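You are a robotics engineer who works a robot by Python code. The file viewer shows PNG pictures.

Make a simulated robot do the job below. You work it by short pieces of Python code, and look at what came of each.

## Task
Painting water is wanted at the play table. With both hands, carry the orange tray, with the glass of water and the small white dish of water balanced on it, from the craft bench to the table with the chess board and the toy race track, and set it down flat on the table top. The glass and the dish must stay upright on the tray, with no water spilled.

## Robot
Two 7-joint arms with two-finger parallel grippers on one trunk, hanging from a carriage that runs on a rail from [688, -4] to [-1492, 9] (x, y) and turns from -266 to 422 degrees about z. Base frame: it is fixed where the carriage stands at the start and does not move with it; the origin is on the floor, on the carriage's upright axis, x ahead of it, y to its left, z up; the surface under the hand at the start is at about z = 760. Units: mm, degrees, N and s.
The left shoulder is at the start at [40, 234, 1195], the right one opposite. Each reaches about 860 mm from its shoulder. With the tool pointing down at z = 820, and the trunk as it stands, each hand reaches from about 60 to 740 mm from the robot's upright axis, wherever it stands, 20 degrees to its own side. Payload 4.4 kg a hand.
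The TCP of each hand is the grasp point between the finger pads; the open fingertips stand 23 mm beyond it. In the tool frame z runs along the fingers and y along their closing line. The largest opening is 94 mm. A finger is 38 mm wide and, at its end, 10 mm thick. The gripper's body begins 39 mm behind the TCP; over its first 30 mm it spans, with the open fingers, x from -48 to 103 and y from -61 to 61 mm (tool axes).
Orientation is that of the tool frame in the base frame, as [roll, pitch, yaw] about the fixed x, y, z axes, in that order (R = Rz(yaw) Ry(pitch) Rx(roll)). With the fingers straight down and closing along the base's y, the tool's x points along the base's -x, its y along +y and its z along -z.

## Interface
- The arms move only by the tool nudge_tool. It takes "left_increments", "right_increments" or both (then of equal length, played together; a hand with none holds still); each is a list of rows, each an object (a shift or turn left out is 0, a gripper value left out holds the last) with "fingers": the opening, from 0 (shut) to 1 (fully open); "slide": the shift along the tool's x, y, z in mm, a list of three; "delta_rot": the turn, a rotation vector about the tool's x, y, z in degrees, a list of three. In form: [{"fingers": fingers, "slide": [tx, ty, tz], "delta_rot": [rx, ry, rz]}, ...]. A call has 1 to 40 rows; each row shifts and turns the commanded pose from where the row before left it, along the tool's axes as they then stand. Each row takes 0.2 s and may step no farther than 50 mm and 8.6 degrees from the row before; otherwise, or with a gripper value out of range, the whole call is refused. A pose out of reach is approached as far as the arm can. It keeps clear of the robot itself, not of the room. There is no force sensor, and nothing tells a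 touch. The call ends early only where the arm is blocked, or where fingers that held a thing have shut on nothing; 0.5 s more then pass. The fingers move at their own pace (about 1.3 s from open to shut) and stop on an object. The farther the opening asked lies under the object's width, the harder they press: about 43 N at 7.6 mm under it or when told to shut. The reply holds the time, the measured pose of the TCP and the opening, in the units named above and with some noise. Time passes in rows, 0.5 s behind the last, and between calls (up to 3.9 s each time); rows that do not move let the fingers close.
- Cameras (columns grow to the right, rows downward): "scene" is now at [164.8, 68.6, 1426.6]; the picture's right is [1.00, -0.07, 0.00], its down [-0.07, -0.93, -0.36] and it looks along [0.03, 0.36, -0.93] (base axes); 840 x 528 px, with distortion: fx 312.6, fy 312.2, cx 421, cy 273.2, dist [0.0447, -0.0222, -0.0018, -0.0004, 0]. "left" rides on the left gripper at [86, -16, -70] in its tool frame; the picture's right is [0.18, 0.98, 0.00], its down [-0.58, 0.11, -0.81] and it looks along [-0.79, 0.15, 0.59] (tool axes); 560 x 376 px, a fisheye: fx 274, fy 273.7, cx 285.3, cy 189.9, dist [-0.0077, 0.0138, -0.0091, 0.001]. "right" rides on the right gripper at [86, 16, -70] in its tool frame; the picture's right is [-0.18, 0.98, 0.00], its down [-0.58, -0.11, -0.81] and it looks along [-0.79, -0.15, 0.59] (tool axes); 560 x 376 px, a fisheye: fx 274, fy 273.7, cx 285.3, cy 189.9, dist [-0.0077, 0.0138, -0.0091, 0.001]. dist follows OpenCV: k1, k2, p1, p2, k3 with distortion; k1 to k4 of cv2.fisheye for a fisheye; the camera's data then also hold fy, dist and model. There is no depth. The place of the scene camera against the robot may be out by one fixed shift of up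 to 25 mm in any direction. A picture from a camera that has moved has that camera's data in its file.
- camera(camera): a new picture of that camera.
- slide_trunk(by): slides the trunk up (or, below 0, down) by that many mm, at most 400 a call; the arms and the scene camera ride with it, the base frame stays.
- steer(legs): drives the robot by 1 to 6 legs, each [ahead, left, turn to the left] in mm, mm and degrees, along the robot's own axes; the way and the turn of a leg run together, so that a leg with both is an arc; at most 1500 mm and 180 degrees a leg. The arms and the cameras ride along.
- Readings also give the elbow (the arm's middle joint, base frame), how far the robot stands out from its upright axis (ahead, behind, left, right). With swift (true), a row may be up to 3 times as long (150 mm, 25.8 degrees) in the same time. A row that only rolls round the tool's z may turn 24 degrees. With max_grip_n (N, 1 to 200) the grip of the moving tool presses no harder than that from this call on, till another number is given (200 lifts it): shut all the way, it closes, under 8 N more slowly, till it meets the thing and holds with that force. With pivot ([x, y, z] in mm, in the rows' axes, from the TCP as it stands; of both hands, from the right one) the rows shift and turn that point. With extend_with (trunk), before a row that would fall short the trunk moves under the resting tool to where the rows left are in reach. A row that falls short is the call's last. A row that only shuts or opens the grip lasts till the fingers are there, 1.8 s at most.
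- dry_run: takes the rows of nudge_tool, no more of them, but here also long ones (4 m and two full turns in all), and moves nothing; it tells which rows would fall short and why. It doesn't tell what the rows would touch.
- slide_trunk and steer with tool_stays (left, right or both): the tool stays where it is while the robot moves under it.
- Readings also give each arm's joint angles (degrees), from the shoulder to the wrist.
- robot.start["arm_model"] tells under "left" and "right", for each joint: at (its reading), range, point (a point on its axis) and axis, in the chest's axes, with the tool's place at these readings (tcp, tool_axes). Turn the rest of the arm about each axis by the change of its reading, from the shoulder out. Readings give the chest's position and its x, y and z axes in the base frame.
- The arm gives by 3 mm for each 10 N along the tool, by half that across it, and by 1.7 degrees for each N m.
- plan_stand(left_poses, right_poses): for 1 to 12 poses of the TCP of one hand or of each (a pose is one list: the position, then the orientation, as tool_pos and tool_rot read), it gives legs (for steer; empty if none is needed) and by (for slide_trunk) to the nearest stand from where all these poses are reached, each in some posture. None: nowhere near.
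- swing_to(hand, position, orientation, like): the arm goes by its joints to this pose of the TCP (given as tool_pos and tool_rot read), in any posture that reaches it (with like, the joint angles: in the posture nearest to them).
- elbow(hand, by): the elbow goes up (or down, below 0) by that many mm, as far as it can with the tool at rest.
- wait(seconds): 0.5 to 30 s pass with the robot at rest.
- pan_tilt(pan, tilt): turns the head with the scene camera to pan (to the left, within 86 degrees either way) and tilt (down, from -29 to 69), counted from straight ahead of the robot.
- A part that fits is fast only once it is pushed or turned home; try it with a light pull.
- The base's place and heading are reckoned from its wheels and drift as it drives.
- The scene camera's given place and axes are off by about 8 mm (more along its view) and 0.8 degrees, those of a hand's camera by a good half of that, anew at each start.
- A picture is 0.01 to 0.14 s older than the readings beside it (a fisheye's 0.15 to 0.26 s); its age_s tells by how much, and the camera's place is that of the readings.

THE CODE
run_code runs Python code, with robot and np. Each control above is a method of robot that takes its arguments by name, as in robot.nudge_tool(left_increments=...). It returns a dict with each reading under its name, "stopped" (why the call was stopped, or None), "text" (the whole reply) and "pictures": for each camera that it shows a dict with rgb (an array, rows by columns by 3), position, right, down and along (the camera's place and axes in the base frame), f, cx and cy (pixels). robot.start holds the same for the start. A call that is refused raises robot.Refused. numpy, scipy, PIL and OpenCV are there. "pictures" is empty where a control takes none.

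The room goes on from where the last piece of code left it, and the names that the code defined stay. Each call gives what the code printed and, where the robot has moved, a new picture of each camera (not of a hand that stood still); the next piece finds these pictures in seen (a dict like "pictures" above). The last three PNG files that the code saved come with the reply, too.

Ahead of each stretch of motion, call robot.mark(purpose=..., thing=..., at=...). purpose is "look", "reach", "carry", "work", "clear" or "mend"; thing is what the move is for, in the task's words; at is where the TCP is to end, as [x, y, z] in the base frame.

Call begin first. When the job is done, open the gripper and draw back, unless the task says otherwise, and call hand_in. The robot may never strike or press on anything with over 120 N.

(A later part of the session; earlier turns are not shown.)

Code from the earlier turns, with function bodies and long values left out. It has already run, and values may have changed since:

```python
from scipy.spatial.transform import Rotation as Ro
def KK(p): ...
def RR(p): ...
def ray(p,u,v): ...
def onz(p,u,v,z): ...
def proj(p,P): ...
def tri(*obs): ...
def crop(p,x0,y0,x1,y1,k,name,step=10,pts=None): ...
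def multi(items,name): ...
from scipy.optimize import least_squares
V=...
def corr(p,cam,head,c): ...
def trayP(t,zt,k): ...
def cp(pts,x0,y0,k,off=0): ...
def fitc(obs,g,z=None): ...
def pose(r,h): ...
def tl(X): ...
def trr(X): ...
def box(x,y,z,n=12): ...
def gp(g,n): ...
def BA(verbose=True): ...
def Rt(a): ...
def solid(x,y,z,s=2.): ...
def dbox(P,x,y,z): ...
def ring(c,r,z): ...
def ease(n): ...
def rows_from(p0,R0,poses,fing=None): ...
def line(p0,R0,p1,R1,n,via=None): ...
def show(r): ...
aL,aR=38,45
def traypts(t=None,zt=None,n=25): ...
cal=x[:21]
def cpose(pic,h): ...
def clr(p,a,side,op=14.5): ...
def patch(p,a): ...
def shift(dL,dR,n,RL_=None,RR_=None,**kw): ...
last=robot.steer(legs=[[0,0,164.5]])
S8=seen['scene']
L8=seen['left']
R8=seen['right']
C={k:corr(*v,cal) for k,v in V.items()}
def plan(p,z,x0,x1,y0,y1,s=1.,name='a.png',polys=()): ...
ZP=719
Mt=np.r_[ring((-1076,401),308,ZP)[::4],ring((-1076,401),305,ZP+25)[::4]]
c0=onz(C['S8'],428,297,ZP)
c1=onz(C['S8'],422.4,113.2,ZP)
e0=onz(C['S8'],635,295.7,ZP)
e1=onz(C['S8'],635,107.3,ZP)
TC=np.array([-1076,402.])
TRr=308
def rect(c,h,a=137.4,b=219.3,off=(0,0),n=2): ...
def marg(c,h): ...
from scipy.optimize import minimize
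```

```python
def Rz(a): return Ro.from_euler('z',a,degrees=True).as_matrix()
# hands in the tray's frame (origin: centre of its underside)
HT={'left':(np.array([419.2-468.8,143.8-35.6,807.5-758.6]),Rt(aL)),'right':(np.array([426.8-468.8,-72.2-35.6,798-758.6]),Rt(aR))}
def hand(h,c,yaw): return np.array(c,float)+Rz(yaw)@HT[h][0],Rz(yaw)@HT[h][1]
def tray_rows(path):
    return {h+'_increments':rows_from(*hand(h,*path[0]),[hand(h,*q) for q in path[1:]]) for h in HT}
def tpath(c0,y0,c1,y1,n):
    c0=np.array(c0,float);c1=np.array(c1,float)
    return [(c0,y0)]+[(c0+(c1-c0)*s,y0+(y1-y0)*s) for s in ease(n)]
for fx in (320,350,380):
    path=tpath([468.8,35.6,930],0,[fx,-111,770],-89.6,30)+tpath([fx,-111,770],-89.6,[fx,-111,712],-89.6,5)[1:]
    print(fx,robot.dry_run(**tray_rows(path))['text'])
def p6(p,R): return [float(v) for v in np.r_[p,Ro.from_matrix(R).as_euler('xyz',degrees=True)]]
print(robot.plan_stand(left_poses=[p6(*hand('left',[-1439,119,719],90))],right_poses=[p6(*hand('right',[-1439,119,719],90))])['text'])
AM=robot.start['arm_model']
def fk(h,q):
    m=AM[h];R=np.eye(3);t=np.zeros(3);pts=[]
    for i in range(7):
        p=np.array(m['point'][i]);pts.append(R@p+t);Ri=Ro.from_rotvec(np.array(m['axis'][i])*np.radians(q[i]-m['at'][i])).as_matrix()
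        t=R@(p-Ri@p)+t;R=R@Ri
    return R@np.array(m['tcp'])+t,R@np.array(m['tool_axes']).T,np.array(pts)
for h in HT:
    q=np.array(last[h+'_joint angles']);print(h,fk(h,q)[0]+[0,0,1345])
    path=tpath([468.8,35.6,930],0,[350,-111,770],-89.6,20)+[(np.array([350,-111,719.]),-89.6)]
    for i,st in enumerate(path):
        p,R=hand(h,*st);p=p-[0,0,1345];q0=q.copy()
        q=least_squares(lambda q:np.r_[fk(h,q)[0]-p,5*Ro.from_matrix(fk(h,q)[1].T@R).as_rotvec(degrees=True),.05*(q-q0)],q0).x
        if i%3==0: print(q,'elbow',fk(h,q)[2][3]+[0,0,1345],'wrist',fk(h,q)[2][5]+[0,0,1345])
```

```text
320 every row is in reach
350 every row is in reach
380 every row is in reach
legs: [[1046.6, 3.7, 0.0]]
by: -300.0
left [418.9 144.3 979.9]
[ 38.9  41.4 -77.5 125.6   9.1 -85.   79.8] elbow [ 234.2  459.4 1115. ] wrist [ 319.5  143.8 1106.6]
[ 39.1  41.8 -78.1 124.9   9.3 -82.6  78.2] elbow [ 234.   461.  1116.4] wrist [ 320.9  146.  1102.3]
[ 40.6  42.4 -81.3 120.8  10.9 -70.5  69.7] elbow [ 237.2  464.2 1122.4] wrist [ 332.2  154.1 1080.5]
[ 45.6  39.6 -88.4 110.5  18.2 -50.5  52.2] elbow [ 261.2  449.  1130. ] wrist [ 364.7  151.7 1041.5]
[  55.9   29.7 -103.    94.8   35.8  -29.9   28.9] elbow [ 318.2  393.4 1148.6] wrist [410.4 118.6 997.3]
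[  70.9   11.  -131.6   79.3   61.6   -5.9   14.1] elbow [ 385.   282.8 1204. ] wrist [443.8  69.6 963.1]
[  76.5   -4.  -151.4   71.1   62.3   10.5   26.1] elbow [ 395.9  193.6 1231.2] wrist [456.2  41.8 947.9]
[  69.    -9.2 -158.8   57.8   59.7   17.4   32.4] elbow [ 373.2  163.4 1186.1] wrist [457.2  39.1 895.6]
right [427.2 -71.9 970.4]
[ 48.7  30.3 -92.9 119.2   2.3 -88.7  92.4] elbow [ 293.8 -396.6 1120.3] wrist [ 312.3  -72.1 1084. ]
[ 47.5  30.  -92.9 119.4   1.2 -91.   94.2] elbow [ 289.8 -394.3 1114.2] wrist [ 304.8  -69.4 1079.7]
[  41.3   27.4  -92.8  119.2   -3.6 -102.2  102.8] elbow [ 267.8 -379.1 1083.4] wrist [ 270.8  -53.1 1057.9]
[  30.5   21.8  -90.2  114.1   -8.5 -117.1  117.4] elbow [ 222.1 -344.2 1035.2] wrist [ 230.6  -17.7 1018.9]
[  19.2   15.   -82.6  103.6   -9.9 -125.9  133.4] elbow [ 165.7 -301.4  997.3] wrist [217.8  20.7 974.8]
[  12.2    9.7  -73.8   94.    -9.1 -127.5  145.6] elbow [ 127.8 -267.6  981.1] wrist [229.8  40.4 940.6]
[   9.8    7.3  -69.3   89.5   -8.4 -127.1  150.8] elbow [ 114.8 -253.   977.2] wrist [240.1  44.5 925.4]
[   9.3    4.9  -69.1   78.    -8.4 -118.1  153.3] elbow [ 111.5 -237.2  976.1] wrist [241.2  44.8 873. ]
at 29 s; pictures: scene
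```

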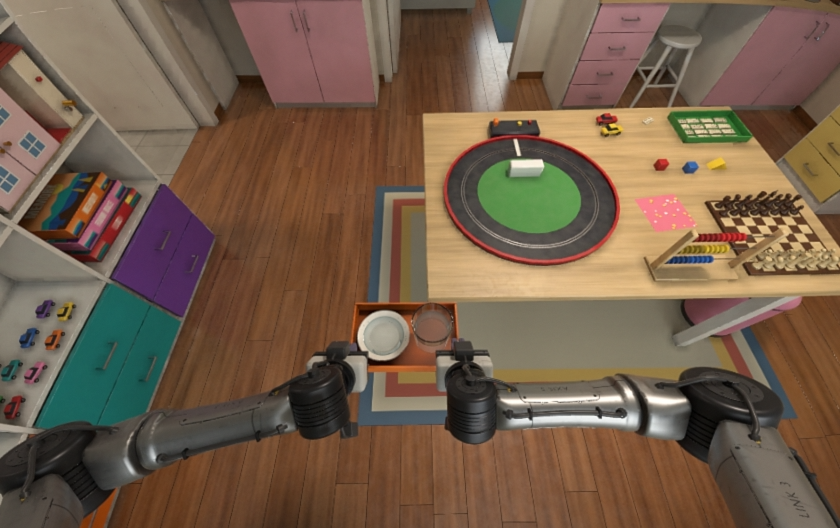

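```python
def track(h,path,cz,q=None,w=1.):
    q=np.array(last[h+'_joint angles']) if q is None else q;rg=np.array(AM[h]['range']);out=[]
    for st in path:
        p,R=hand(h,*st);p=p-[0,0,cz];q0=q.copy()
        def f(q):
            a,b,_=fk(h,q);m=np.minimum(q-rg[:,0],rg[:,1]-q)
            return np.r_[a-p,5*Ro.from_matrix(b.T@R).as_rotvec(degrees=True),.05*(q-q0),.1*w*np.maximum(0,15-m)]
        q=least_squares(f,q0).x;out.append(q)
    Q=np.array(out);return Q,np.minimum(Q-rg[:,0],rg[:,1]-Q).min(0)
for X,H in ((-1050,180),(-1000,180),(-1050,160),(-1000,160),(-950,160),(-1050,140),(-1000,140),(-1050,125)):
    c=Rz(-H)@np.array([-1439-X,111,765]);yaw=90-H
    path=tpath([468.8,35.6,930],0,c,yaw,12)+[(c-[0,0,46],yaw)]
    print(X,H,c)
    for h in HT:
        Q,m=track(h,path,1345);print('  ',h,'end',Q[-1],'margin',m.min().round(),m.argmin()+1,'max step',np.abs(np.diff(Q,axis=0)).max().round(),'j6',Q[:,5].min().round(),Q[:,5].max().round())
```

```text
-1050 180 [ 389. -111.  765.]
   left end [  62.4   -4.1 -140.9   45.3    2.6   20.7   73.5] margin -3.0 3 max step 24.0 j6 -85.0 21.0
   right end [  -5.7  -13.1  -30.9   73.4  -51.3 -102.1  124.9] margin -5.0 6 max step 13.0 j6 -120.0 -89.0
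-1000 180 [ 439. -111.  765.]
   left end [ 47.2 -10.7 -78.1  12.  109.2 -45.1 -95.3] margin 10.0 4 max step 41.0 j6 -85.0 -24.0
   right end [   2.5  -12.9  -31.4   66.2  -46.3 -102.3  125.8] margin -4.0 6 max step 12.0 j6 -119.0 -89.0
-1050 160 [403.5  28.7 765. ]
   left end [  64.5   21.3 -134.4   69.4   43.8    5.7   30. ] margin 13.0 3 max step 13.0 j6 -85.0 6.0
   right end [   2.8  -15.2  -51.6   60.4  -43.7 -101.3  126.4] margin -1.0 6 max step 12.0 j6 -116.0 -89.0
-1000 160 [450.5  45.8 765. ]
   left end [  65.3   17.5 -138.2   57.6   25.3   14.8   53.3] margin 5.0 3 max step 18.0 j6 -85.0 15.0
   right end [  14.4  -17.1  -59.4   48.7  -29.6 -100.9  132. ] margin 1.0 6 max step 14.0 j6 -114.0 -89.0
-950 160 [497.5  62.9 765. ]
   left end [  61.6   14.3 -134.3   40.7    8.4   25.9   69. ] margin 3.0 3 max step 29.0 j6 -85.0 26.0
   right end [ 27.7 -23.  -72.7  29.4  -9.2 -94.2 138.9] margin -0.0 2 max step 20.0 j6 -112.0 -89.0
-1050 140 [369.3 165.  765. ]
   left end [  44.    49.9 -104.    84.4   17.3   -5.1   40.6] margin 18.0 4 max step 12.0 j6 -85.0 -5.0
   right end [ 10.1 -21.6 -75.5  46.4 -31.1 -97.8 129. ] margin 1.0 2 max step 14.0 j6 -111.0 -89.0
-1000 140 [407.6 197.2 765. ]
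   left end [  52.6   47.3 -114.7   76.    26.9    3.4   37.8] margin 18.0 4 max step 13.0 j6 -85.0 3.0
   right end [ 19.9 -33.4 -83.9  22.  -16.4 -88.3 135.2] margin -10.0 2 max step 24.0 j6 -110.0 -88.0
-1050 125 [314. 255. 765.]
   left end [ 15.5  62.8 -76.2  91.5 -17.5  -7.2  70.9] margin 18.0 4 max step 12.0 j6 -85.0 -7.0
   right end [  9.5 -29.2 -88.4  35.4 -28.4 -91.1 127.9] margin -6.0 2 max step 17.0 j6 -108.0 -89.0
at 29 s; pictures: none, as the robot has not moved
```

```python
for X,H,cz in ((-1050,180,1345),(-1000,180,1345),(-1000,180,1280),(-960,180,1250),(-1000,160,1345),(-960,160,1345)):
    c=Rz(-H)@np.array([-1430-X,156-8,765]);yaw=123-H
    path=tpath([468.8,35.6,930+cz-1345],0,c,yaw,12)+[(c-[0,0,46],yaw)]
    print(X,H,cz,c)
    for h in HT:
        Q,m=track(h,path,cz);print('  ',h,'end',Q[-1],'margin',m.min().round(),m.argmin()+1,'max step',np.abs(np.diff(Q,axis=0)).max().round(),'j6',Q[:,5].min().round(),Q[:,5].max().round())
GR=dict(S8=cp([(375,20),(997,60),(735,260),(480,185),(930,200)],415,190,6)+cp([(520,365),(800,380)],415,100,6),R8=cp([(563,362),(1046,302),(870,254),(715,402),(680,287),(990,268)],0,0,4))
print(fitc(GR,[-1076,402,727,183]))
```

```text
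-1050 180 1345 [ 380. -148.  765.]
   left end [  45.    13.5 -102.3   72.3   22.7  -25.5   39.1] margin 18.0 4 max step 10.0 j6 -85.0 -25.0
   right end [   3.    22.4  -67.1   94.   -25.6 -100.2  124.1] margin 6.0 6 max step 10.0 j6 -109.0 -89.0
-1000 180 1345 [ 430. -148.  765.]
   left end [  49.8    9.3 -106.3   61.9   36.9  -18.6   30.7] margin 18.0 4 max step 11.0 j6 -85.0 -19.0
   right end [  14.2   22.8  -75.    89.5  -15.1 -100.1  128.4] margin 7.0 6 max step 10.0 j6 -108.0 -89.0
-1000 180 1280 [ 430. -148.  765.]
   left end [ 51.6  15.3 -99.   76.7  36.4 -29.8  28.7] margin 18.0 4 max step 8.0 j6 -85.0 -30.0
   right end [   2.3   20.7  -56.1  102.9  -28.6 -104.3  109.6] margin -0.0 6 max step 8.0 j6 -115.0 -89.0
-960 180 1250 [ 470. -148.  765.]
   left end [ 55.1  14.5 -96.8  73.7  47.  -30.5  19.4] margin 18.0 4 max step 9.0 j6 -85.0 -30.0
   right end [  14.2   24.   -64.2  104.   -17.2 -110.   113.9] margin -3.0 6 max step 8.0 j6 -118.0 -89.0
-1000 160 1345 [454.7   8.  765. ]
   left end [ 40.1  31.7 -92.3  79.7  12.9 -26.4  52.1] margin 18.0 4 max step 10.0 j6 -85.0 -26.0
   right end [ 25.8  11.  -90.5  79.3 -11.4 -94.1 123.3] margin 14.0 6 max step 10.0 j6 -101.0 -89.0
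-960 160 1345 [492.3  21.7 765. ]
   left end [ 43.9  30.  -94.3  72.7  21.4 -21.4  46.4] margin 18.0 4 max step 10.0 j6 -85.0 -21.0
   right end [ 29.2   7.6 -90.2  72.8  -8.5 -90.7 122.1] margin 17.0 6 max step 10.0 j6 -98.0 -89.0
(array([-1073.4,   401.8,   730.6,   184. ]), array([-0.3,  1.2,  0.3,  2.3,  1.5,  2. , -0.2, -1.5, -0.9,  2.2, -1.3,
       -2.2, -3.1]))
at 29 s; pictures: none, as the robot has not moved
```

```python
def sm(t): t=np.clip(t,0,1);return t**3*(10-15*t+6*t*t)
def tpath2(c0,y0,c1,y1,n):
    c0=np.array(c0,float);c1=np.array(c1,float);o=[]
    for t in np.linspace(0,1,n+1):
        s=sm((t-.15)/.85);o.append((c0+(c1-c0)*np.array([sm(t),sm(t),sm(t/.75)]),y0+(y1-y0)*s))
    return o
for X,H,cz in ((-1030,180,1345),(-990,180,1345),(-990,165,1345),(-990,155,1345),(-950,155,1345),(-1000,145,1345)):
    c=Rz(-H)@np.array([-1431-X,149-8,765]);yaw=116-H
    path=tpath2([468.8,35.6,930+cz-1345],0,c,yaw,14)+[(c-[0,0,46],yaw)]
    print(X,H,cz,c)
    for h in HT:
        Q,m=track(h,path,cz,w=.3);print('  ',h,'end',Q[-1],'margin',m.min().round(),m.argmin()+1,'max step',np.abs(np.diff(Q,axis=0)).max().round(),'j6',Q[:,5].min().round(),Q[:,5].max().round())
```

```text
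-1030 180 1345 [ 401. -141.  765.]
   left end [  55.5    8.  -118.6   63.9   36.7  -12.5   37.1] margin 18.0 4 max step 11.0 j6 -85.0 -13.0
   right end [  15.8   20.3  -80.3   89.1   -9.6 -107.   138.4] margin 1.0 6 max step 10.0 j6 -114.0 -85.0
-990 180 1345 [ 441. -141.  765.]
   left end [  61.6    0.6 -133.5   53.7   52.8   -1.8   36.4] margin 14.0 3 max step 12.0 j6 -85.0 -2.0
   right end [  19.7   19.   -79.8   84.9   -6.8 -104.5  136.6] margin 3.0 6 max step 10.0 j6 -112.0 -84.0
-990 165 1345 [462.5 -22.1 765. ]
   left end [  51.8   24.1 -108.2   69.9   27.   -14.8   44.3] margin 18.0 4 max step 10.0 j6 -85.0 -15.0
   right end [ 23.9   9.  -85.5  76.5  -9.9 -99.3 128.3] margin 8.0 6 max step 10.0 j6 -107.0 -84.0
-990 155 1345 [459.3  58.6 765. ]
   left end [ 44.8  36.  -98.9  78.3  14.9 -18.8  53.2] margin 18.0 4 max step 10.0 j6 -85.0 -19.0
   right end [ 25.6   2.2 -89.4  70.5 -11.2 -95.  123.8] margin 12.0 6 max step 11.0 j6 -103.0 -85.0
-950 155 1345 [495.5  75.5 765. ]
   left end [  49.5   33.9 -103.7   71.    23.8  -12.9   48.8] margin 18.0 4 max step 10.0 j6 -85.0 -13.0
   right end [ 28.5  -2.  -88.5  62.4  -9.1 -91.  122.4] margin 16.0 6 max step 11.0 j6 -99.0 -84.0
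-1000 145 1345 [433.9 131.7 765. ]
   left end [ 35.4  46.5 -90.5  86.7   1.5 -22.8  65.5] margin 18.0 4 max step 9.0 j6 -85.0 -23.0
   right end [ 25.7  -3.5 -93.7  66.3 -12.9 -91.2 120. ] margin 16.0 6 max step 11.0 j6 -99.0 -86.0
at 29 s; pictures: none, as the robot has not moved
```

```python
robot.mark(purpose="carry",thing="orange tray",at=[-1316,160,758])
last=robot.steer(legs=[[985,0,-25]]);show(last);print(last['text'][:300])
Sb=robot.camera(camera='scene')['pictures']['scene']
multi([(Sb,340,285,470,375,8)],'c.png')
```

```text
stopped None
time 34.0
left_tool_pos [-1389.0, 52.3, 979.0]
left_tool_rot [-179.7, 37.1, -25.1]
left_width 3.6
right_tool_pos [-1306.4, 249.3, 970.4]
right_tool_rot [-179.6, 44.4, -25.0]
right_width 3.5
left_joint angles [39.1, 41.7, -77.3, 125.7, 10.4, -84.8, 79.4]
right_joint angles [48.9, 30.1, -92.6, 119.2, 3.2, -89.3, 92.2]
left_elbow [-1354.8, -312.8, 1115.4]
right_elbow [-1049.5, 489.7, 1121.5]
robot x, y, heading [-947.4, 7.0, 155.1]
chest position [-948.5, 6.3, 1344.4]
stands out [457.0, 94.0, 533.0, 459.0]
time: 34.0
left_tool_pos: [-1389.0, 52.3, 979.0]
left_tool_rot: [-179.7, 37.1, -25.1]
left_width: 3.6
left_joint angles: [39.1, 41.7, -77.3, 125.7, 10.4, -84.8, 79.4]
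left_elbow: [-1354.8, -312.8, 1115.4]
right_tool_pos: [-1306.4, 249.3, 970.4]
right_tool_rot: [-179.6, 44.4, -25.0]
right_width: 3.5
at 34 s; pictures: scene, right, left, c.png
```

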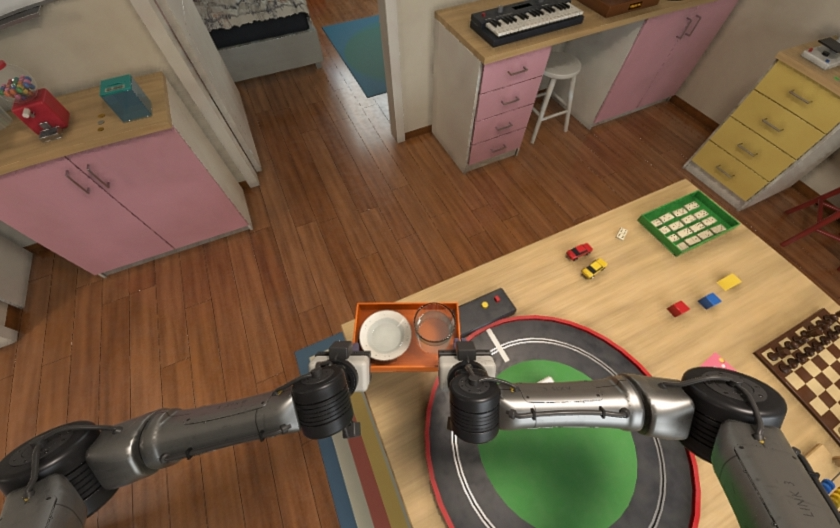

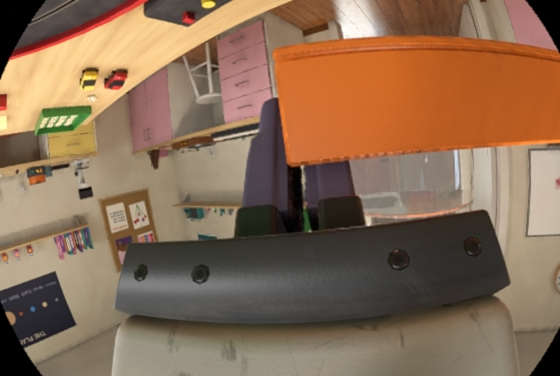

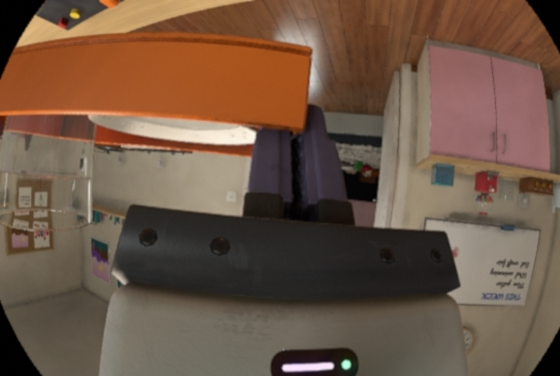

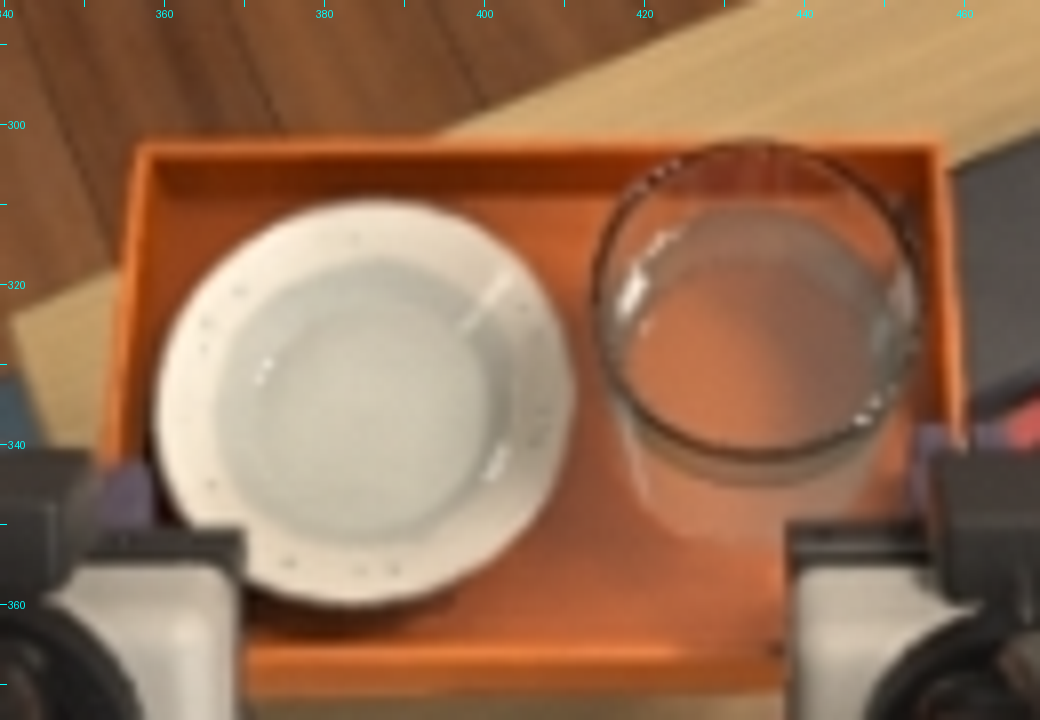

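```python
S9=robot.camera(camera='scene')['pictures']['scene'];L9=robot.camera(camera='left')['pictures']['left'];R9=robot.camera(camera='right')['pictures']['right'];r9=last
V.update(S9=(S9,'scene',0.2),L9=(L9,'left',0),R9=(R9,'right',0));C={k:corr(*v,cal) for k,v in V.items()}
def traypose(rd):
    a,b=pose(rd,'left')[0],pose(rd,'right')[0];d=a-b;d0=HT['left'][0]-HT['right'][0]
    yaw=np.degrees(np.arctan2(d[1],d[0])-np.arctan2(d0[1],d0[0]))%360
    return (a+b)/2-Rz(yaw)@(HT['left'][0]+HT['right'][0])/2,yaw
tc,ty=traypose(last);print(tc,ty)
def trayM(c,yaw): return traypts([c[0],c[1],yaw-.4,137.4,219.3,33.3],c[2])
Mt=np.r_[ring(TC,308,ZP+20)[::3],[[-1571,y,ZP] for y in range(28,1400,20)],[[x,28,ZP] for x in range(-1571,-660,20)]]
crop(S9,325,260,560,470,6,'a.png',pts=proj(C['S9'],np.r_[Mt,trayM(tc,ty)]))
multi([(R9,50,0,330,130,4,dict(pts=proj(C['R9'],Mt))),(L9,30,0,300,60,3,dict(pts=proj(C['L9'],Mt)))],'b.png')
plan(C['S9'],ZP,-1650,-1000,-50,700,s=.6,name='c.png',polys=[rect((-1431,149),116)])
print('corner',tri((C['S9'],340.8,323.8),(C['S8'],422.4,113.2)),onz(C['S9'],340.8,323.8,ZP))
```

```text
[-1389.2   170.2   930.6] 155.23708395585896
corner (array([-1580.9,    30.8,   712.2]), [1.4, 1.4]) [-1577.5    32.8   719. ]
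at 35 s; pictures: a.png, b.png, c.png
```

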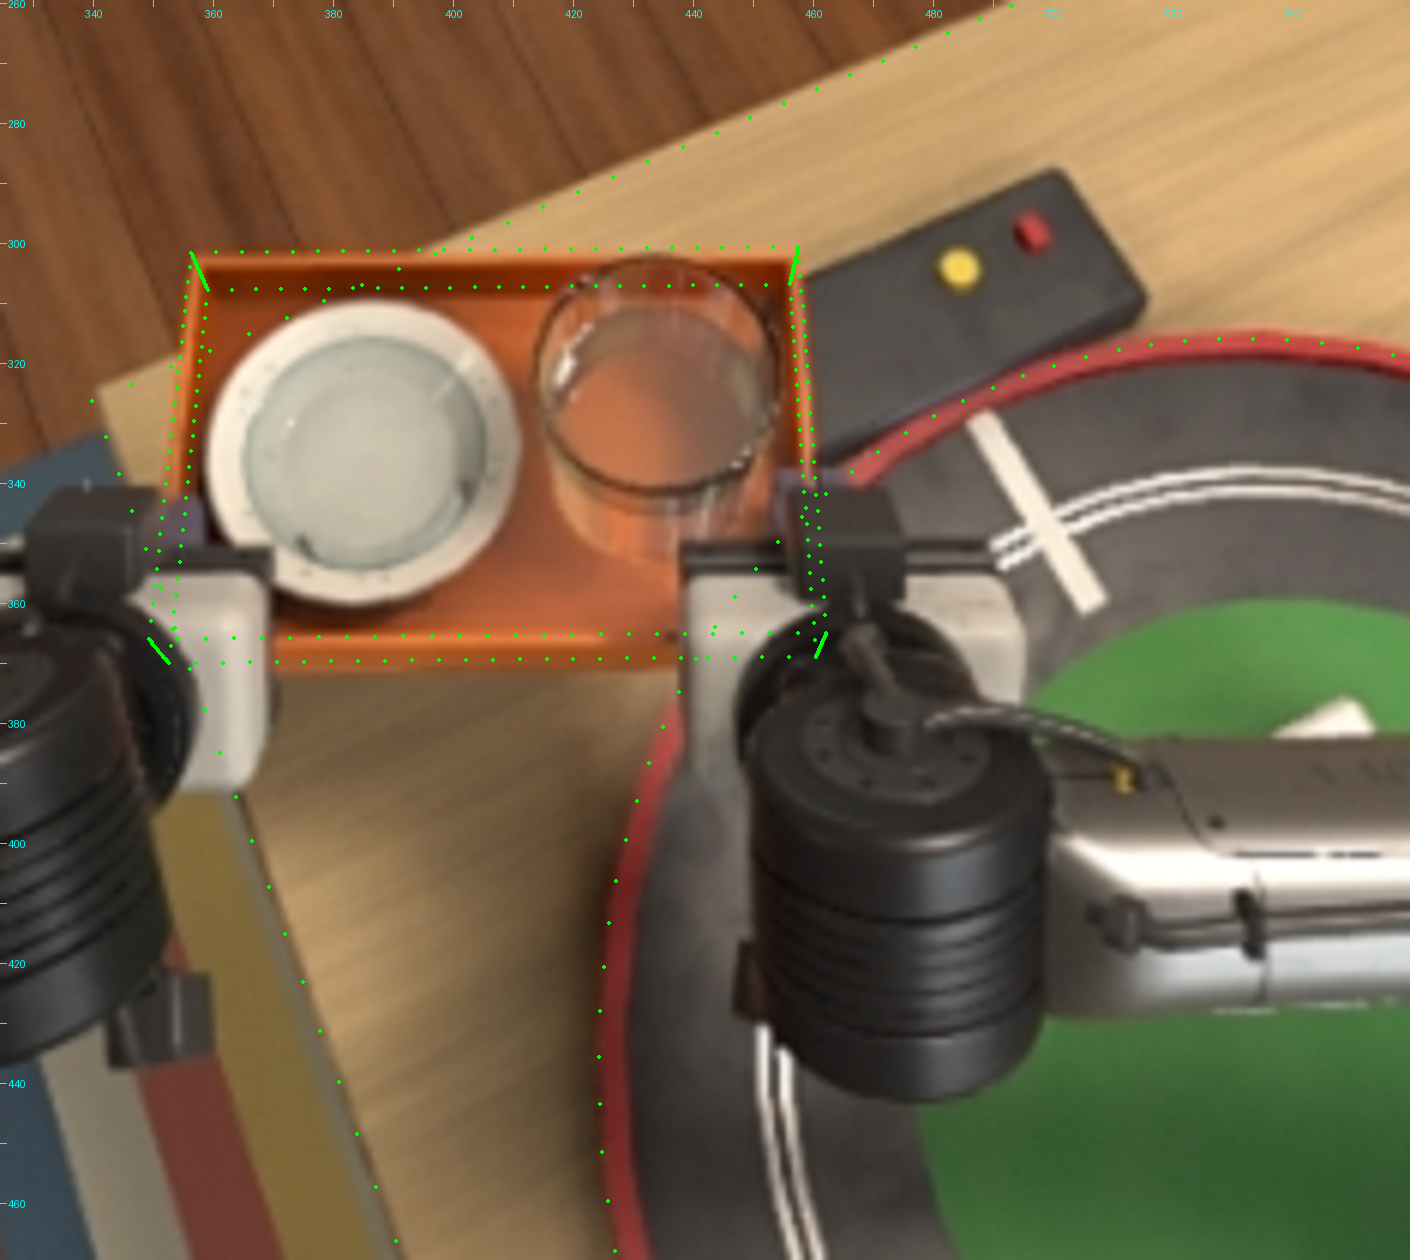

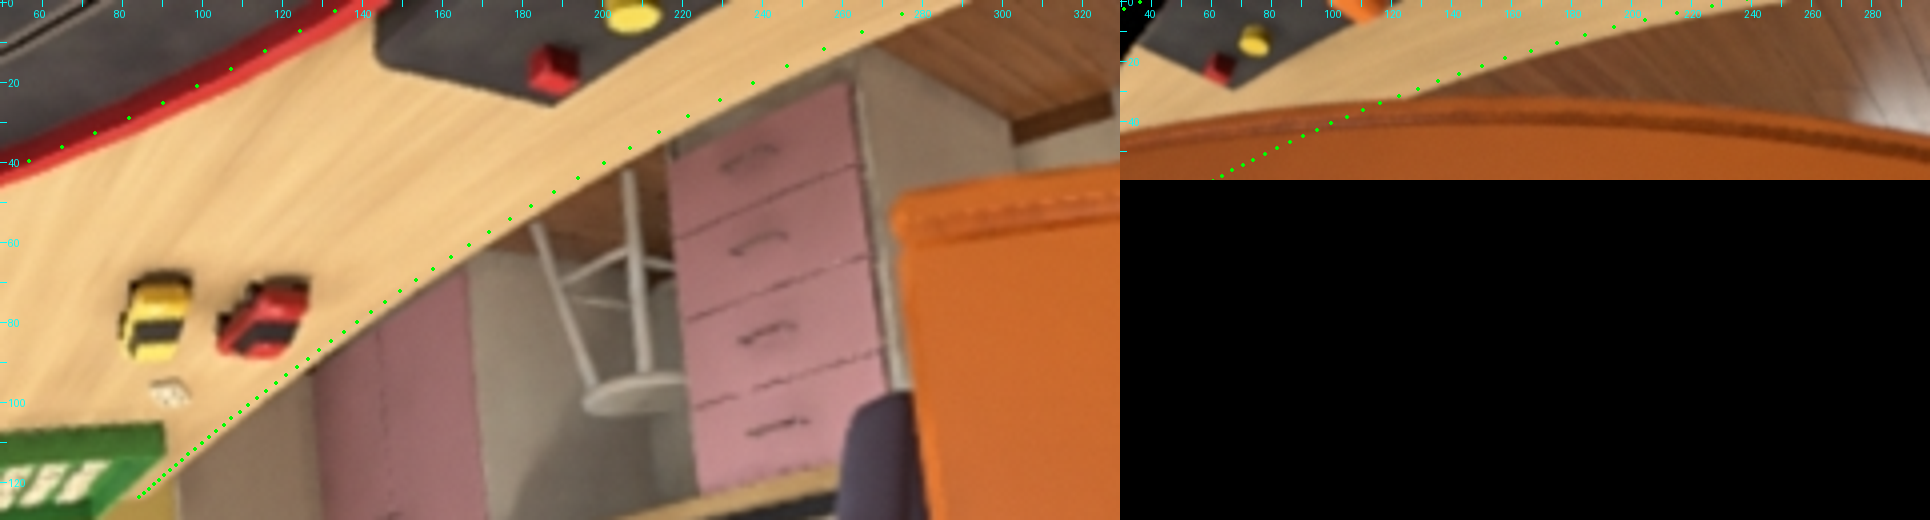

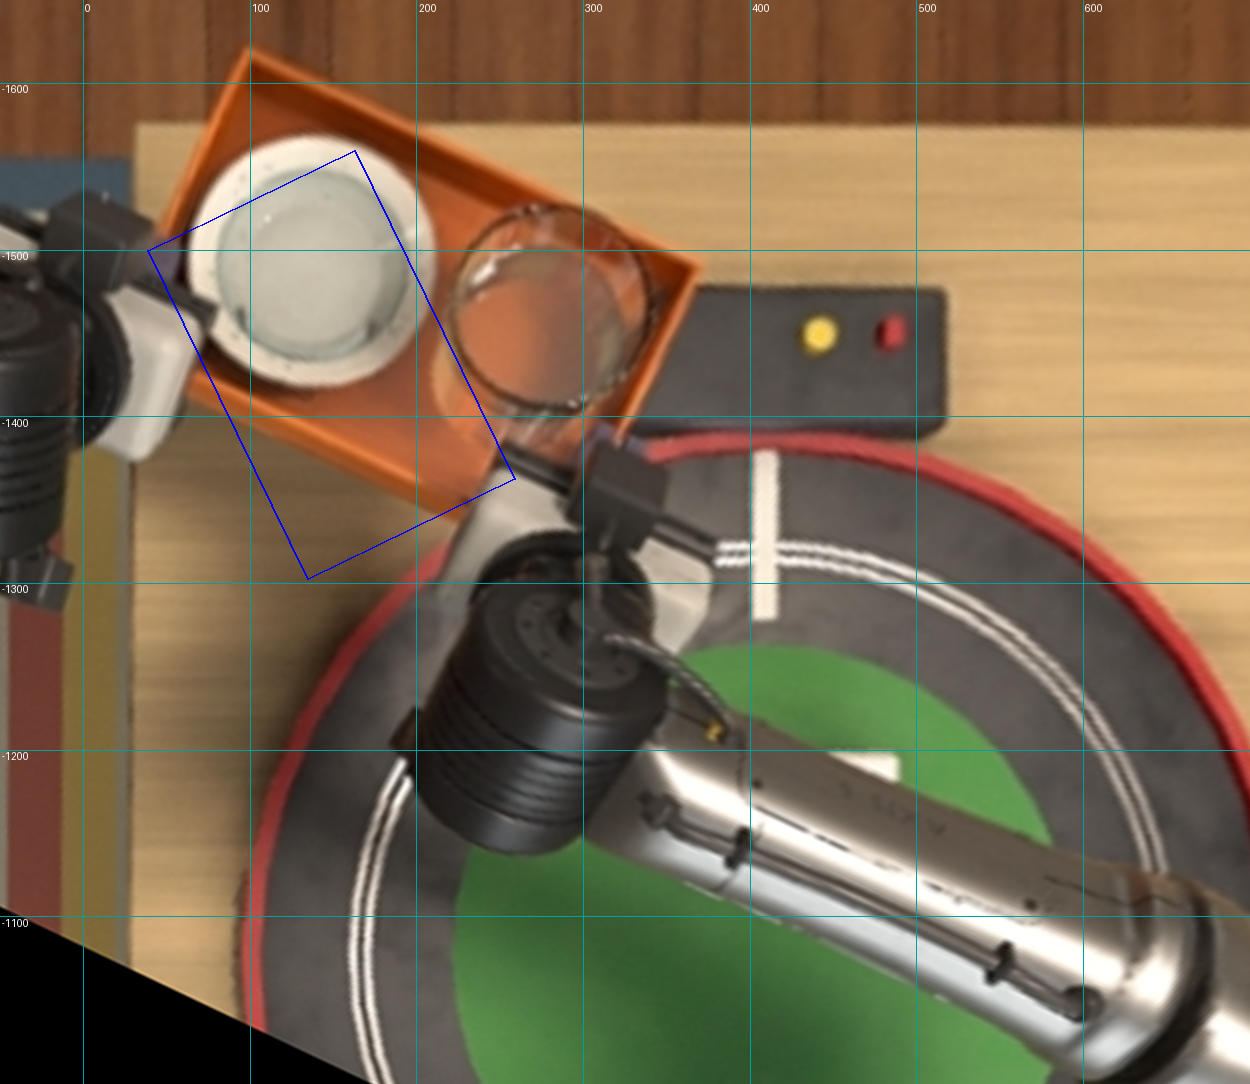

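```python
TG=np.array([-1435,151,755.]);TY=116
path=tpath(tc,ty,TG,TY,22)
rows={}
for h in HT:
    ps=[hand(h,*q) for q in path]
    if h=='left': ps=[(p+[0,0,1.0*sm(i/22)],R) for i,(p,R) in enumerate(ps)]
    rows[h+'_increments']=rows_from(*ps[0],ps[1:])
t=robot.dry_run(**tray_rows(path+tpath(TG,TY,TG-[0,0,45],TY,5)[1:]))['text'];print(t)
if t.startswith('every row'):
    robot.mark(purpose="carry",thing="orange tray",at=[float(v) for v in hand('right',[TG[0],TG[1],ZP],TY)[0]])
    last=robot.nudge_tool(**rows);show(last);print(traypose(last))
```

```text
every row is in reach
stopped None
time 39.3
left_tool_pos [-1509.5, 59.4, 803.1]
left_tool_rot [-179.6, 37.3, -64.2]
left_width 3.6
right_tool_pos [-1318.2, 159.3, 794.8]
right_tool_rot [-179.7, 44.5, -64.3]
right_width 3.5
left_joint angles [50.7, 37.1, -99.4, 77.6, 34.9, -18.2, 36.1]
right_joint angles [31.0, 0.8, -88.2, 71.3, -6.3, -97.3, 120.7]
left_elbow [-1386.6, -271.6, 1139.0]
right_elbow [-1072.0, 293.7, 1025.0]
robot x, y, heading [-947.6, 7.0, 155.1]
chest position [-948.6, 6.3, 1344.2]
stands out [560.0, 94.0, 511.0, 294.0]
(array([-1433.4,   150.8,   754.8]), np.float64(115.55917117081628))
at 39 s; pictures: scene, right, left
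```

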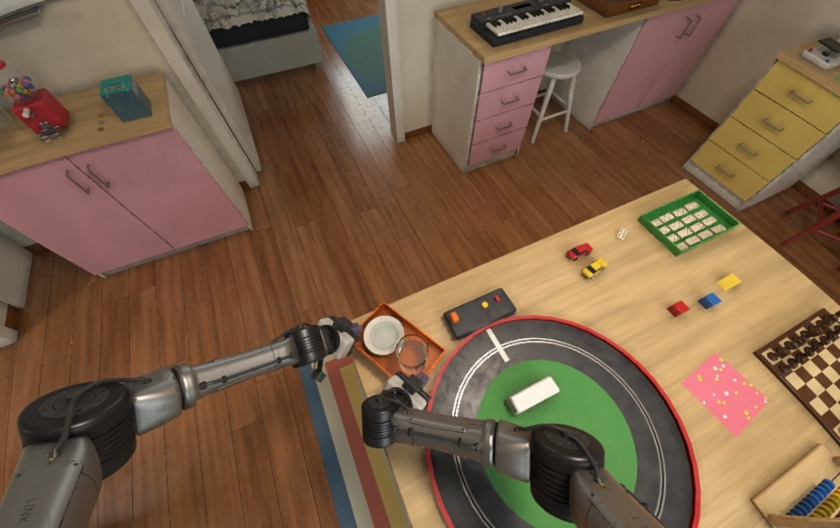

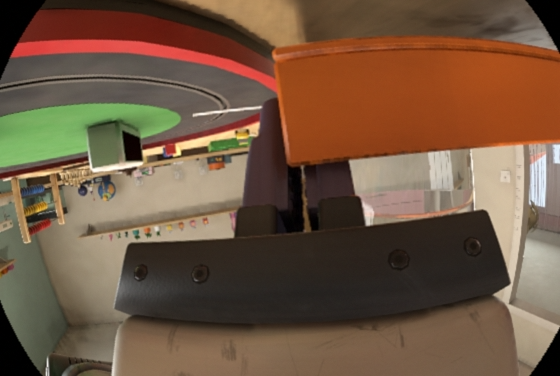

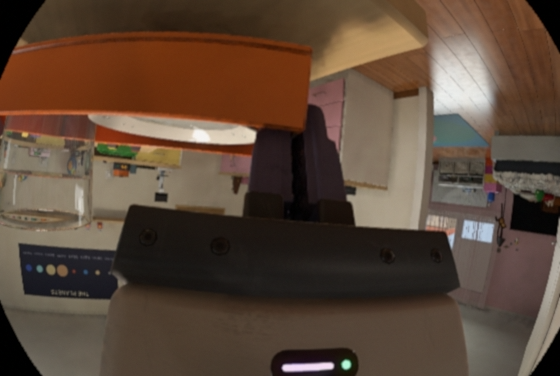

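```python
S10=seen['scene'];L10=seen['left'];R10=seen['right'];r10=last
V.update(S10=(S10,'scene',0.2),L10=(L10,'left',0),R10=(R10,'right',0));C={k:corr(*v,cal) for k,v in V.items()}
tc,ty=traypose(last);TC=np.array([-1077,402.])
Mt=np.r_[ring(TC,311,ZP+20)[::2],ring(TC,311,ZP)[::2],[[-1577,y,ZP] for y in range(31,1400,10)],[[x,31,ZP] for x in range(-1577,-660,10)]]
crop(S10,325,275,500,430,7,'a.png',pts=proj(C['S10'],np.r_[Mt,trayM(tc,ty)]))
crop(R10,0,0,340,180,4,'b.png',pts=proj(C['R10'],np.r_[Mt,trayM(tc,ty)]))
crop(L10,260,0,460,140,6,'c.png',pts=proj(C['L10'],np.r_[Mt,trayM(tc,ty)]))
print(cpose(L10,'left')[0],cpose(R10,'right')[0])
```

```text
[-1507.8    58.7   803.5] [-1317.6   160.1   794.1]
at 39 s; pictures: a.png, b.png, c.png
```

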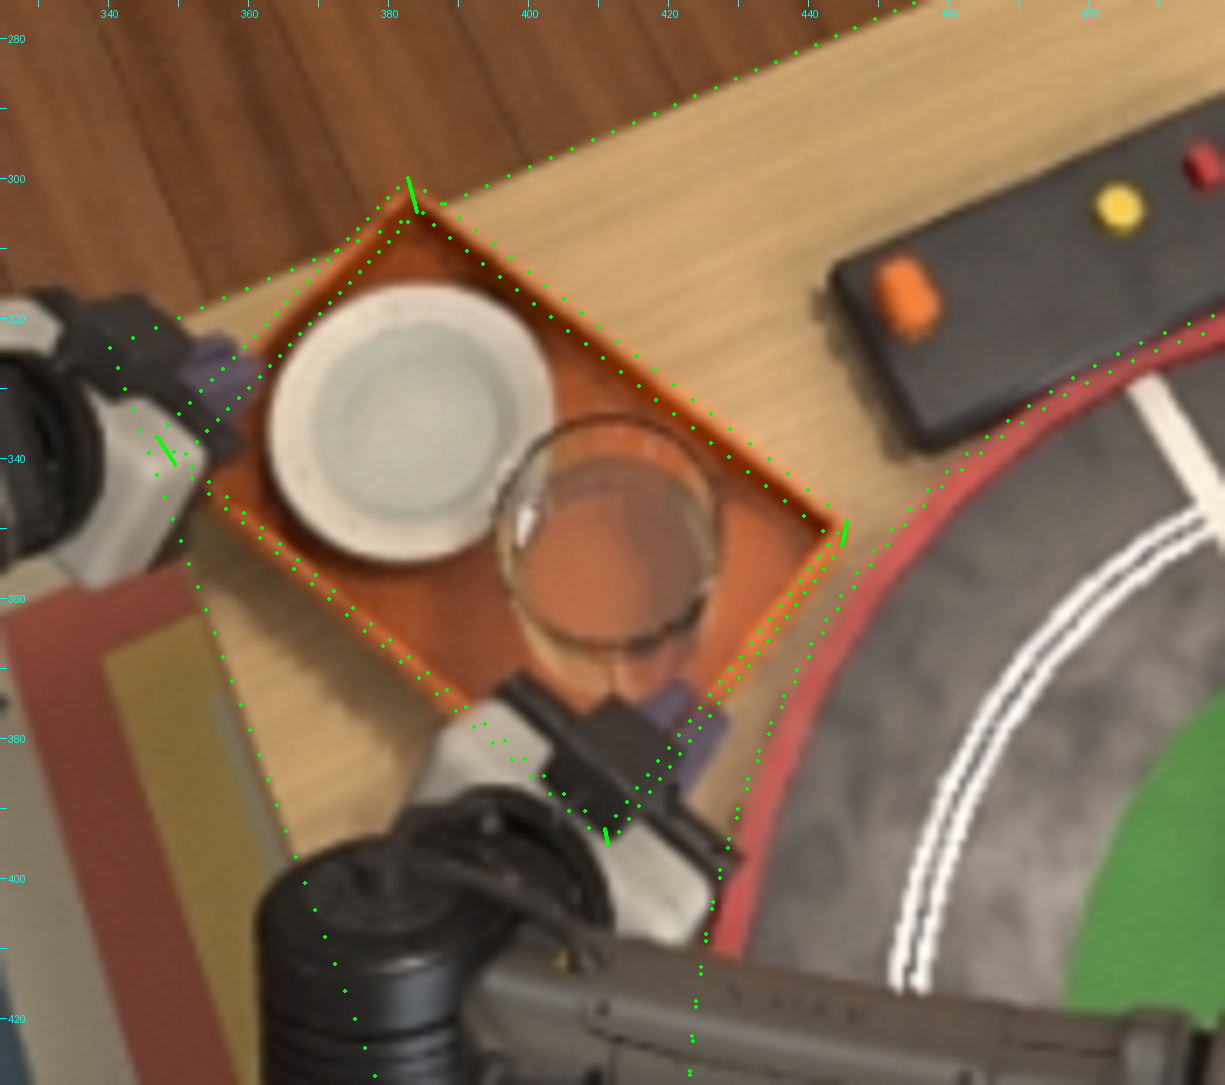

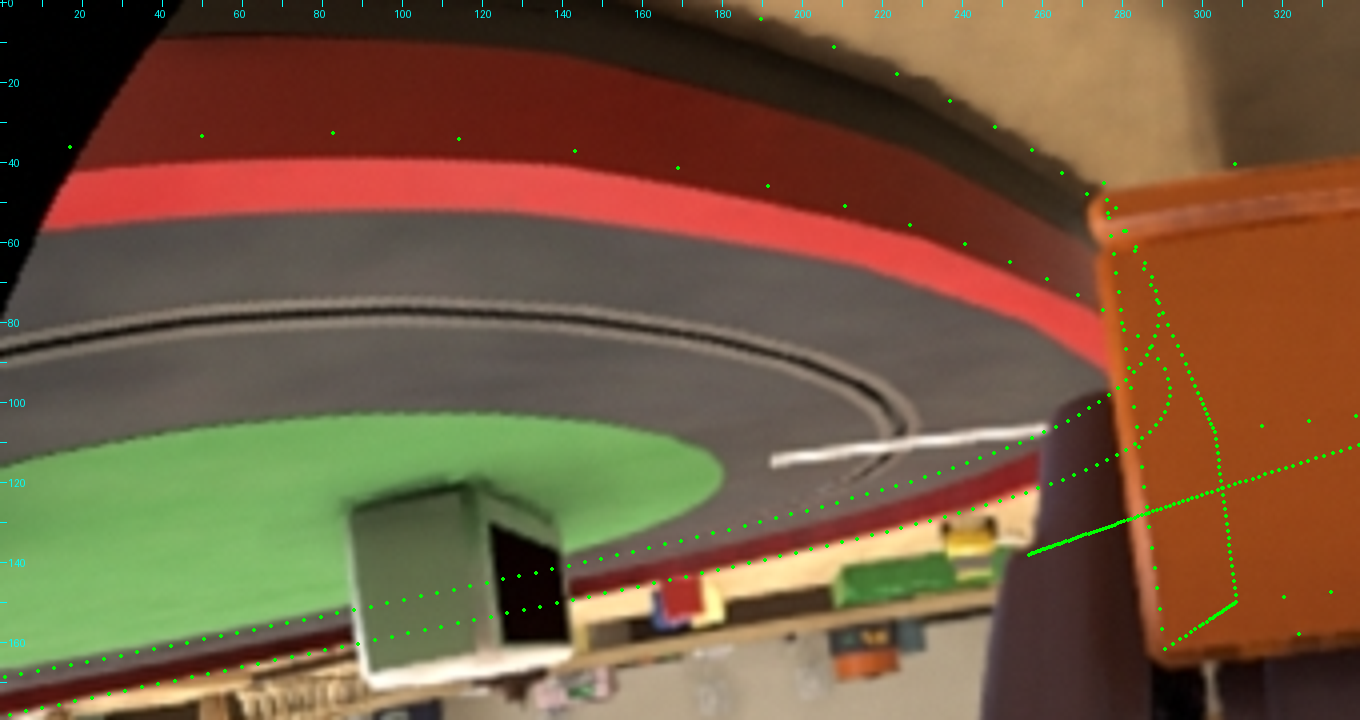

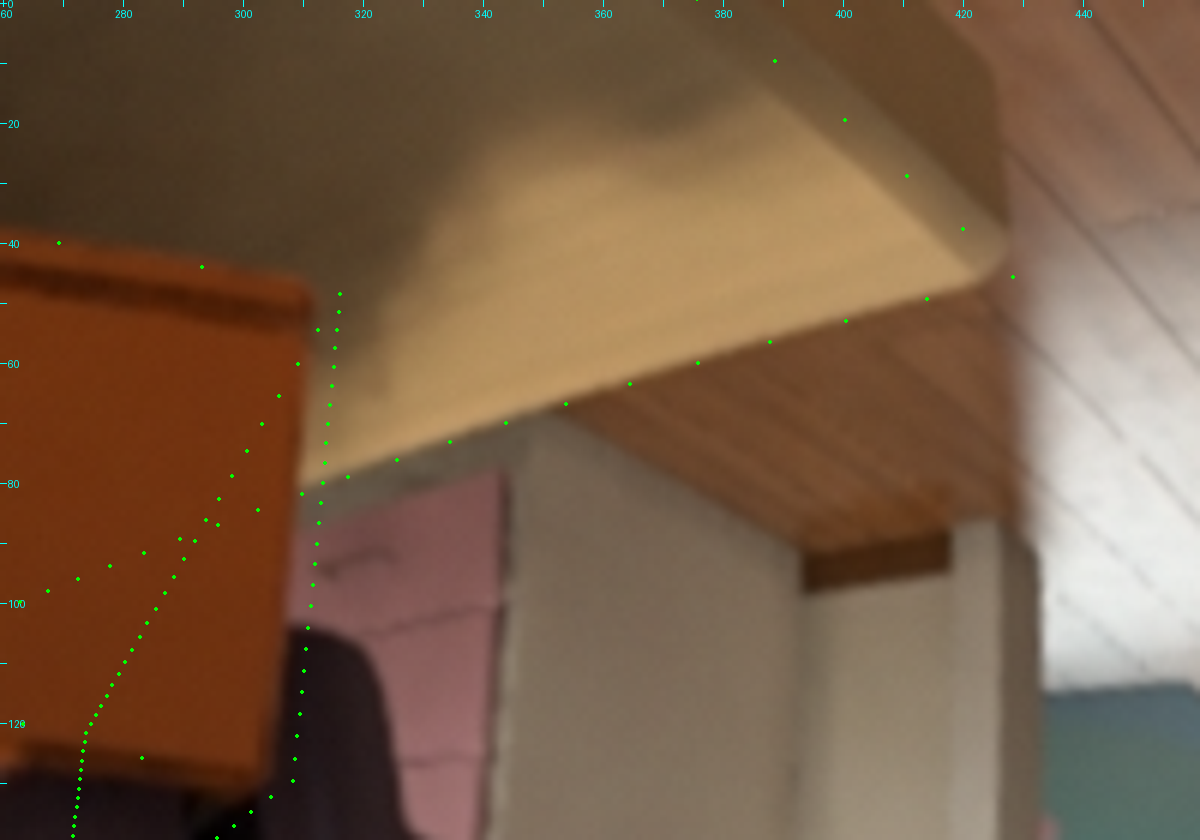

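```python
RLw=Rz(115.8)@Rt(aL);RRw=Rz(115.8)@Rt(aR)
last=shift([-1.5,1,-38.0],[-1.5,1,-39.0],12,RLw,RRw);show(last);print(traypose(last))
```

```text
stopped None
time 42.6
left_tool_pos [-1510.3, 60.4, 768.1]
left_tool_rot [-179.7, 38.0, -64.2]
left_width 3.6
right_tool_pos [-1320.3, 162.4, 758.9]
right_tool_rot [-179.7, 45.3, -64.6]
right_width 3.5
left_joint angles [47.8, 33.2, -99.5, 69.2, 34.7, -13.1, 35.0]
right_joint angles [29.3, -2.1, -88.5, 61.6, -8.3, -90.8, 122.6]
left_elbow [-1377.9, -251.6, 1120.0]
right_elbow [-1072.4, 272.0, 1020.5]
robot x, y, heading [-947.5, 7.0, 155.1]
chest position [-948.9, 6.4, 1344.5]
stands out [562.0, 94.0, 489.0, 294.0]
(array([-1435.4,   152.6,   719.4]), np.float64(116.21364487019815))
at 43 s; pictures: scene, right, left
```

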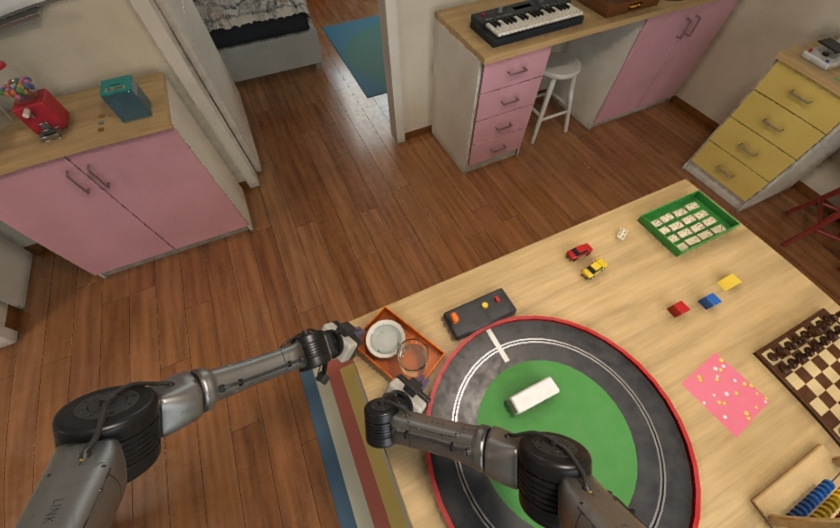

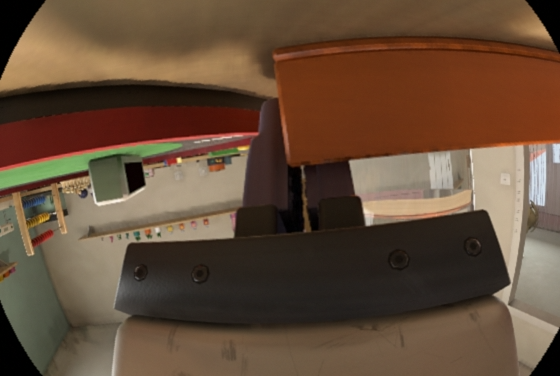

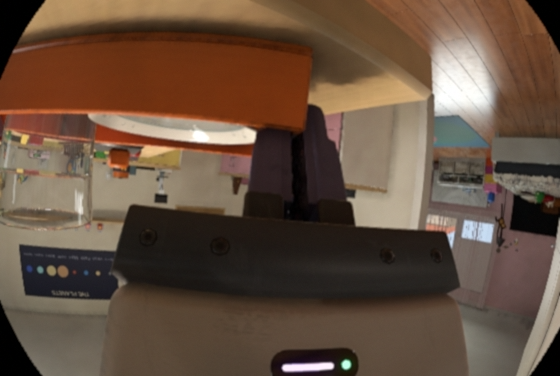

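```python
z=np.zeros(3)
def bk(a,d): return Rz(116)@np.array([-np.sin(np.radians(a)),0,np.cos(np.radians(a))])*d
rl=[{'fingers':.135}]+rows_from(z,RLw,line(z,RLw,bk(24,160),RLw,12,via=bk(26,80)))
rr=[{'fingers':.135}]+rows_from(z,RRw,line(z,RRw,bk(24,160),RRw,12,via=bk(35,80)))
t=robot.dry_run(left_increments=rl,right_increments=rr)['text'];print(t)
cs=[clr(np.array([426.6,-73,797.8])+Rz(-116)@p,aR,-1,13) for p,_ in line(z,RRw,bk(24,160),RRw,24,via=bk(35,80))]
mn={k:round(float(min(c[k] for c in cs)),1) for k in cs[0]};print(mn)
if t.startswith('every row') and mn['fing']>3:
    robot.mark(purpose="clear",thing="orange tray",at=[float(v) for v in pose(last,'right')[0]+bk(24,160)])
    S11=seen['scene']
    last=robot.nudge_tool(left_increments=rl,right_increments=rr);show(last)
```

```text
every row is in reach
{'fing': 3.3, 'wall': 2.2, 'body': 8.5}
stopped None
time 46.1
left_tool_pos [-1483.0, 2.4, 912.4]
left_tool_rot [-179.2, 37.6, -63.9]
left_width 12.7
right_tool_pos [-1293.4, 104.5, 902.8]
right_tool_rot [-179.3, 44.7, -64.0]
right_width 12.5
left_joint angles [56.2, 54.2, -97.9, 104.2, 34.7, -28.5, 38.0]
right_joint angles [19.1, -3.4, -72.6, 90.3, -26.8, -113.5, 100.9]
left_elbow [-1387.1, -365.8, 1204.8]
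right_elbow [-1029.0, 242.0, 996.8]
robot x, y, heading [-947.5, 7.0, 155.1]
chest position [-948.8, 6.5, 1344.9]
stands out [516.0, 94.0, 594.0, 295.0]
at 46 s; pictures: scene, right, left
```

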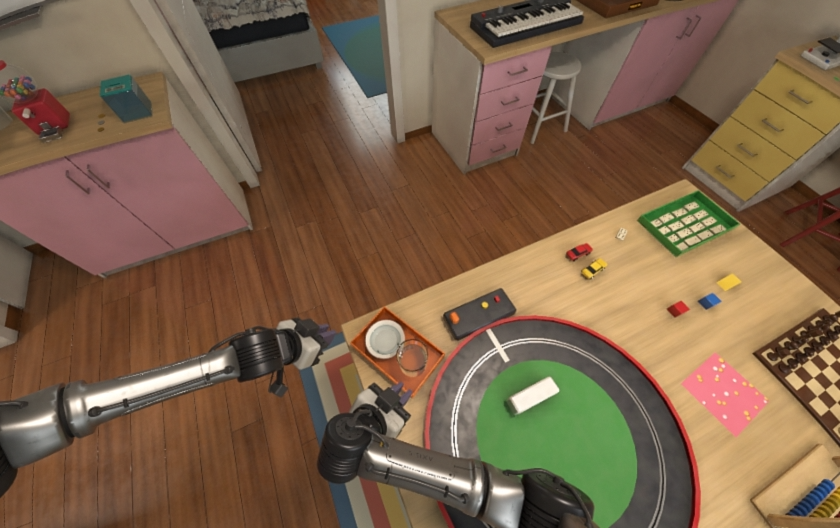

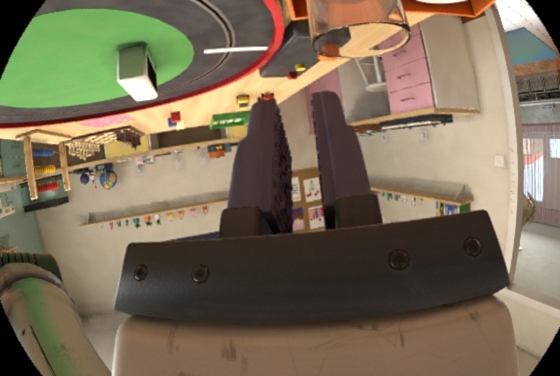

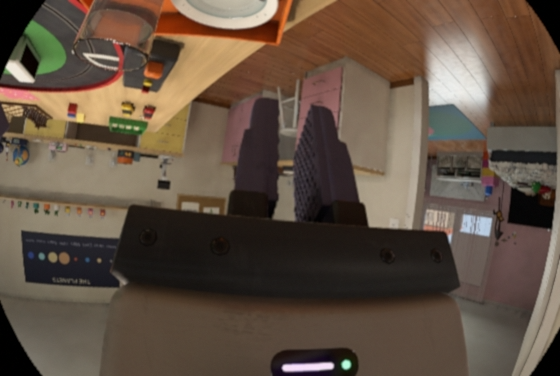

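```python
S12=robot.camera(camera='scene')['pictures']['scene'];L12=robot.camera(camera='left')['pictures']['left']
V.update(S12=(S12,'scene',0.2),L12=(L12,'left',0));C={k:corr(*v,cal) for k,v in V.items()}
crop(S12,330,295,460,410,9,'a.png')
plan(C['S12'],719.4,-1620,-1240,-10,370,s=.4,name='b.png',polys=[rect((-1435.4,152.6),115.8)])
crop(L12,60,0,360,90,5,'c.png')
print('start water dia',np.linalg.norm(onz(C['S5'],345+197/9-.5,329.5,776)-onz(C['S5'],345+547/9-.5,329.5,776)))
```

```text
start water dia 85.30005475526336
at 46 s; pictures: a.png, b.png, c.png
```

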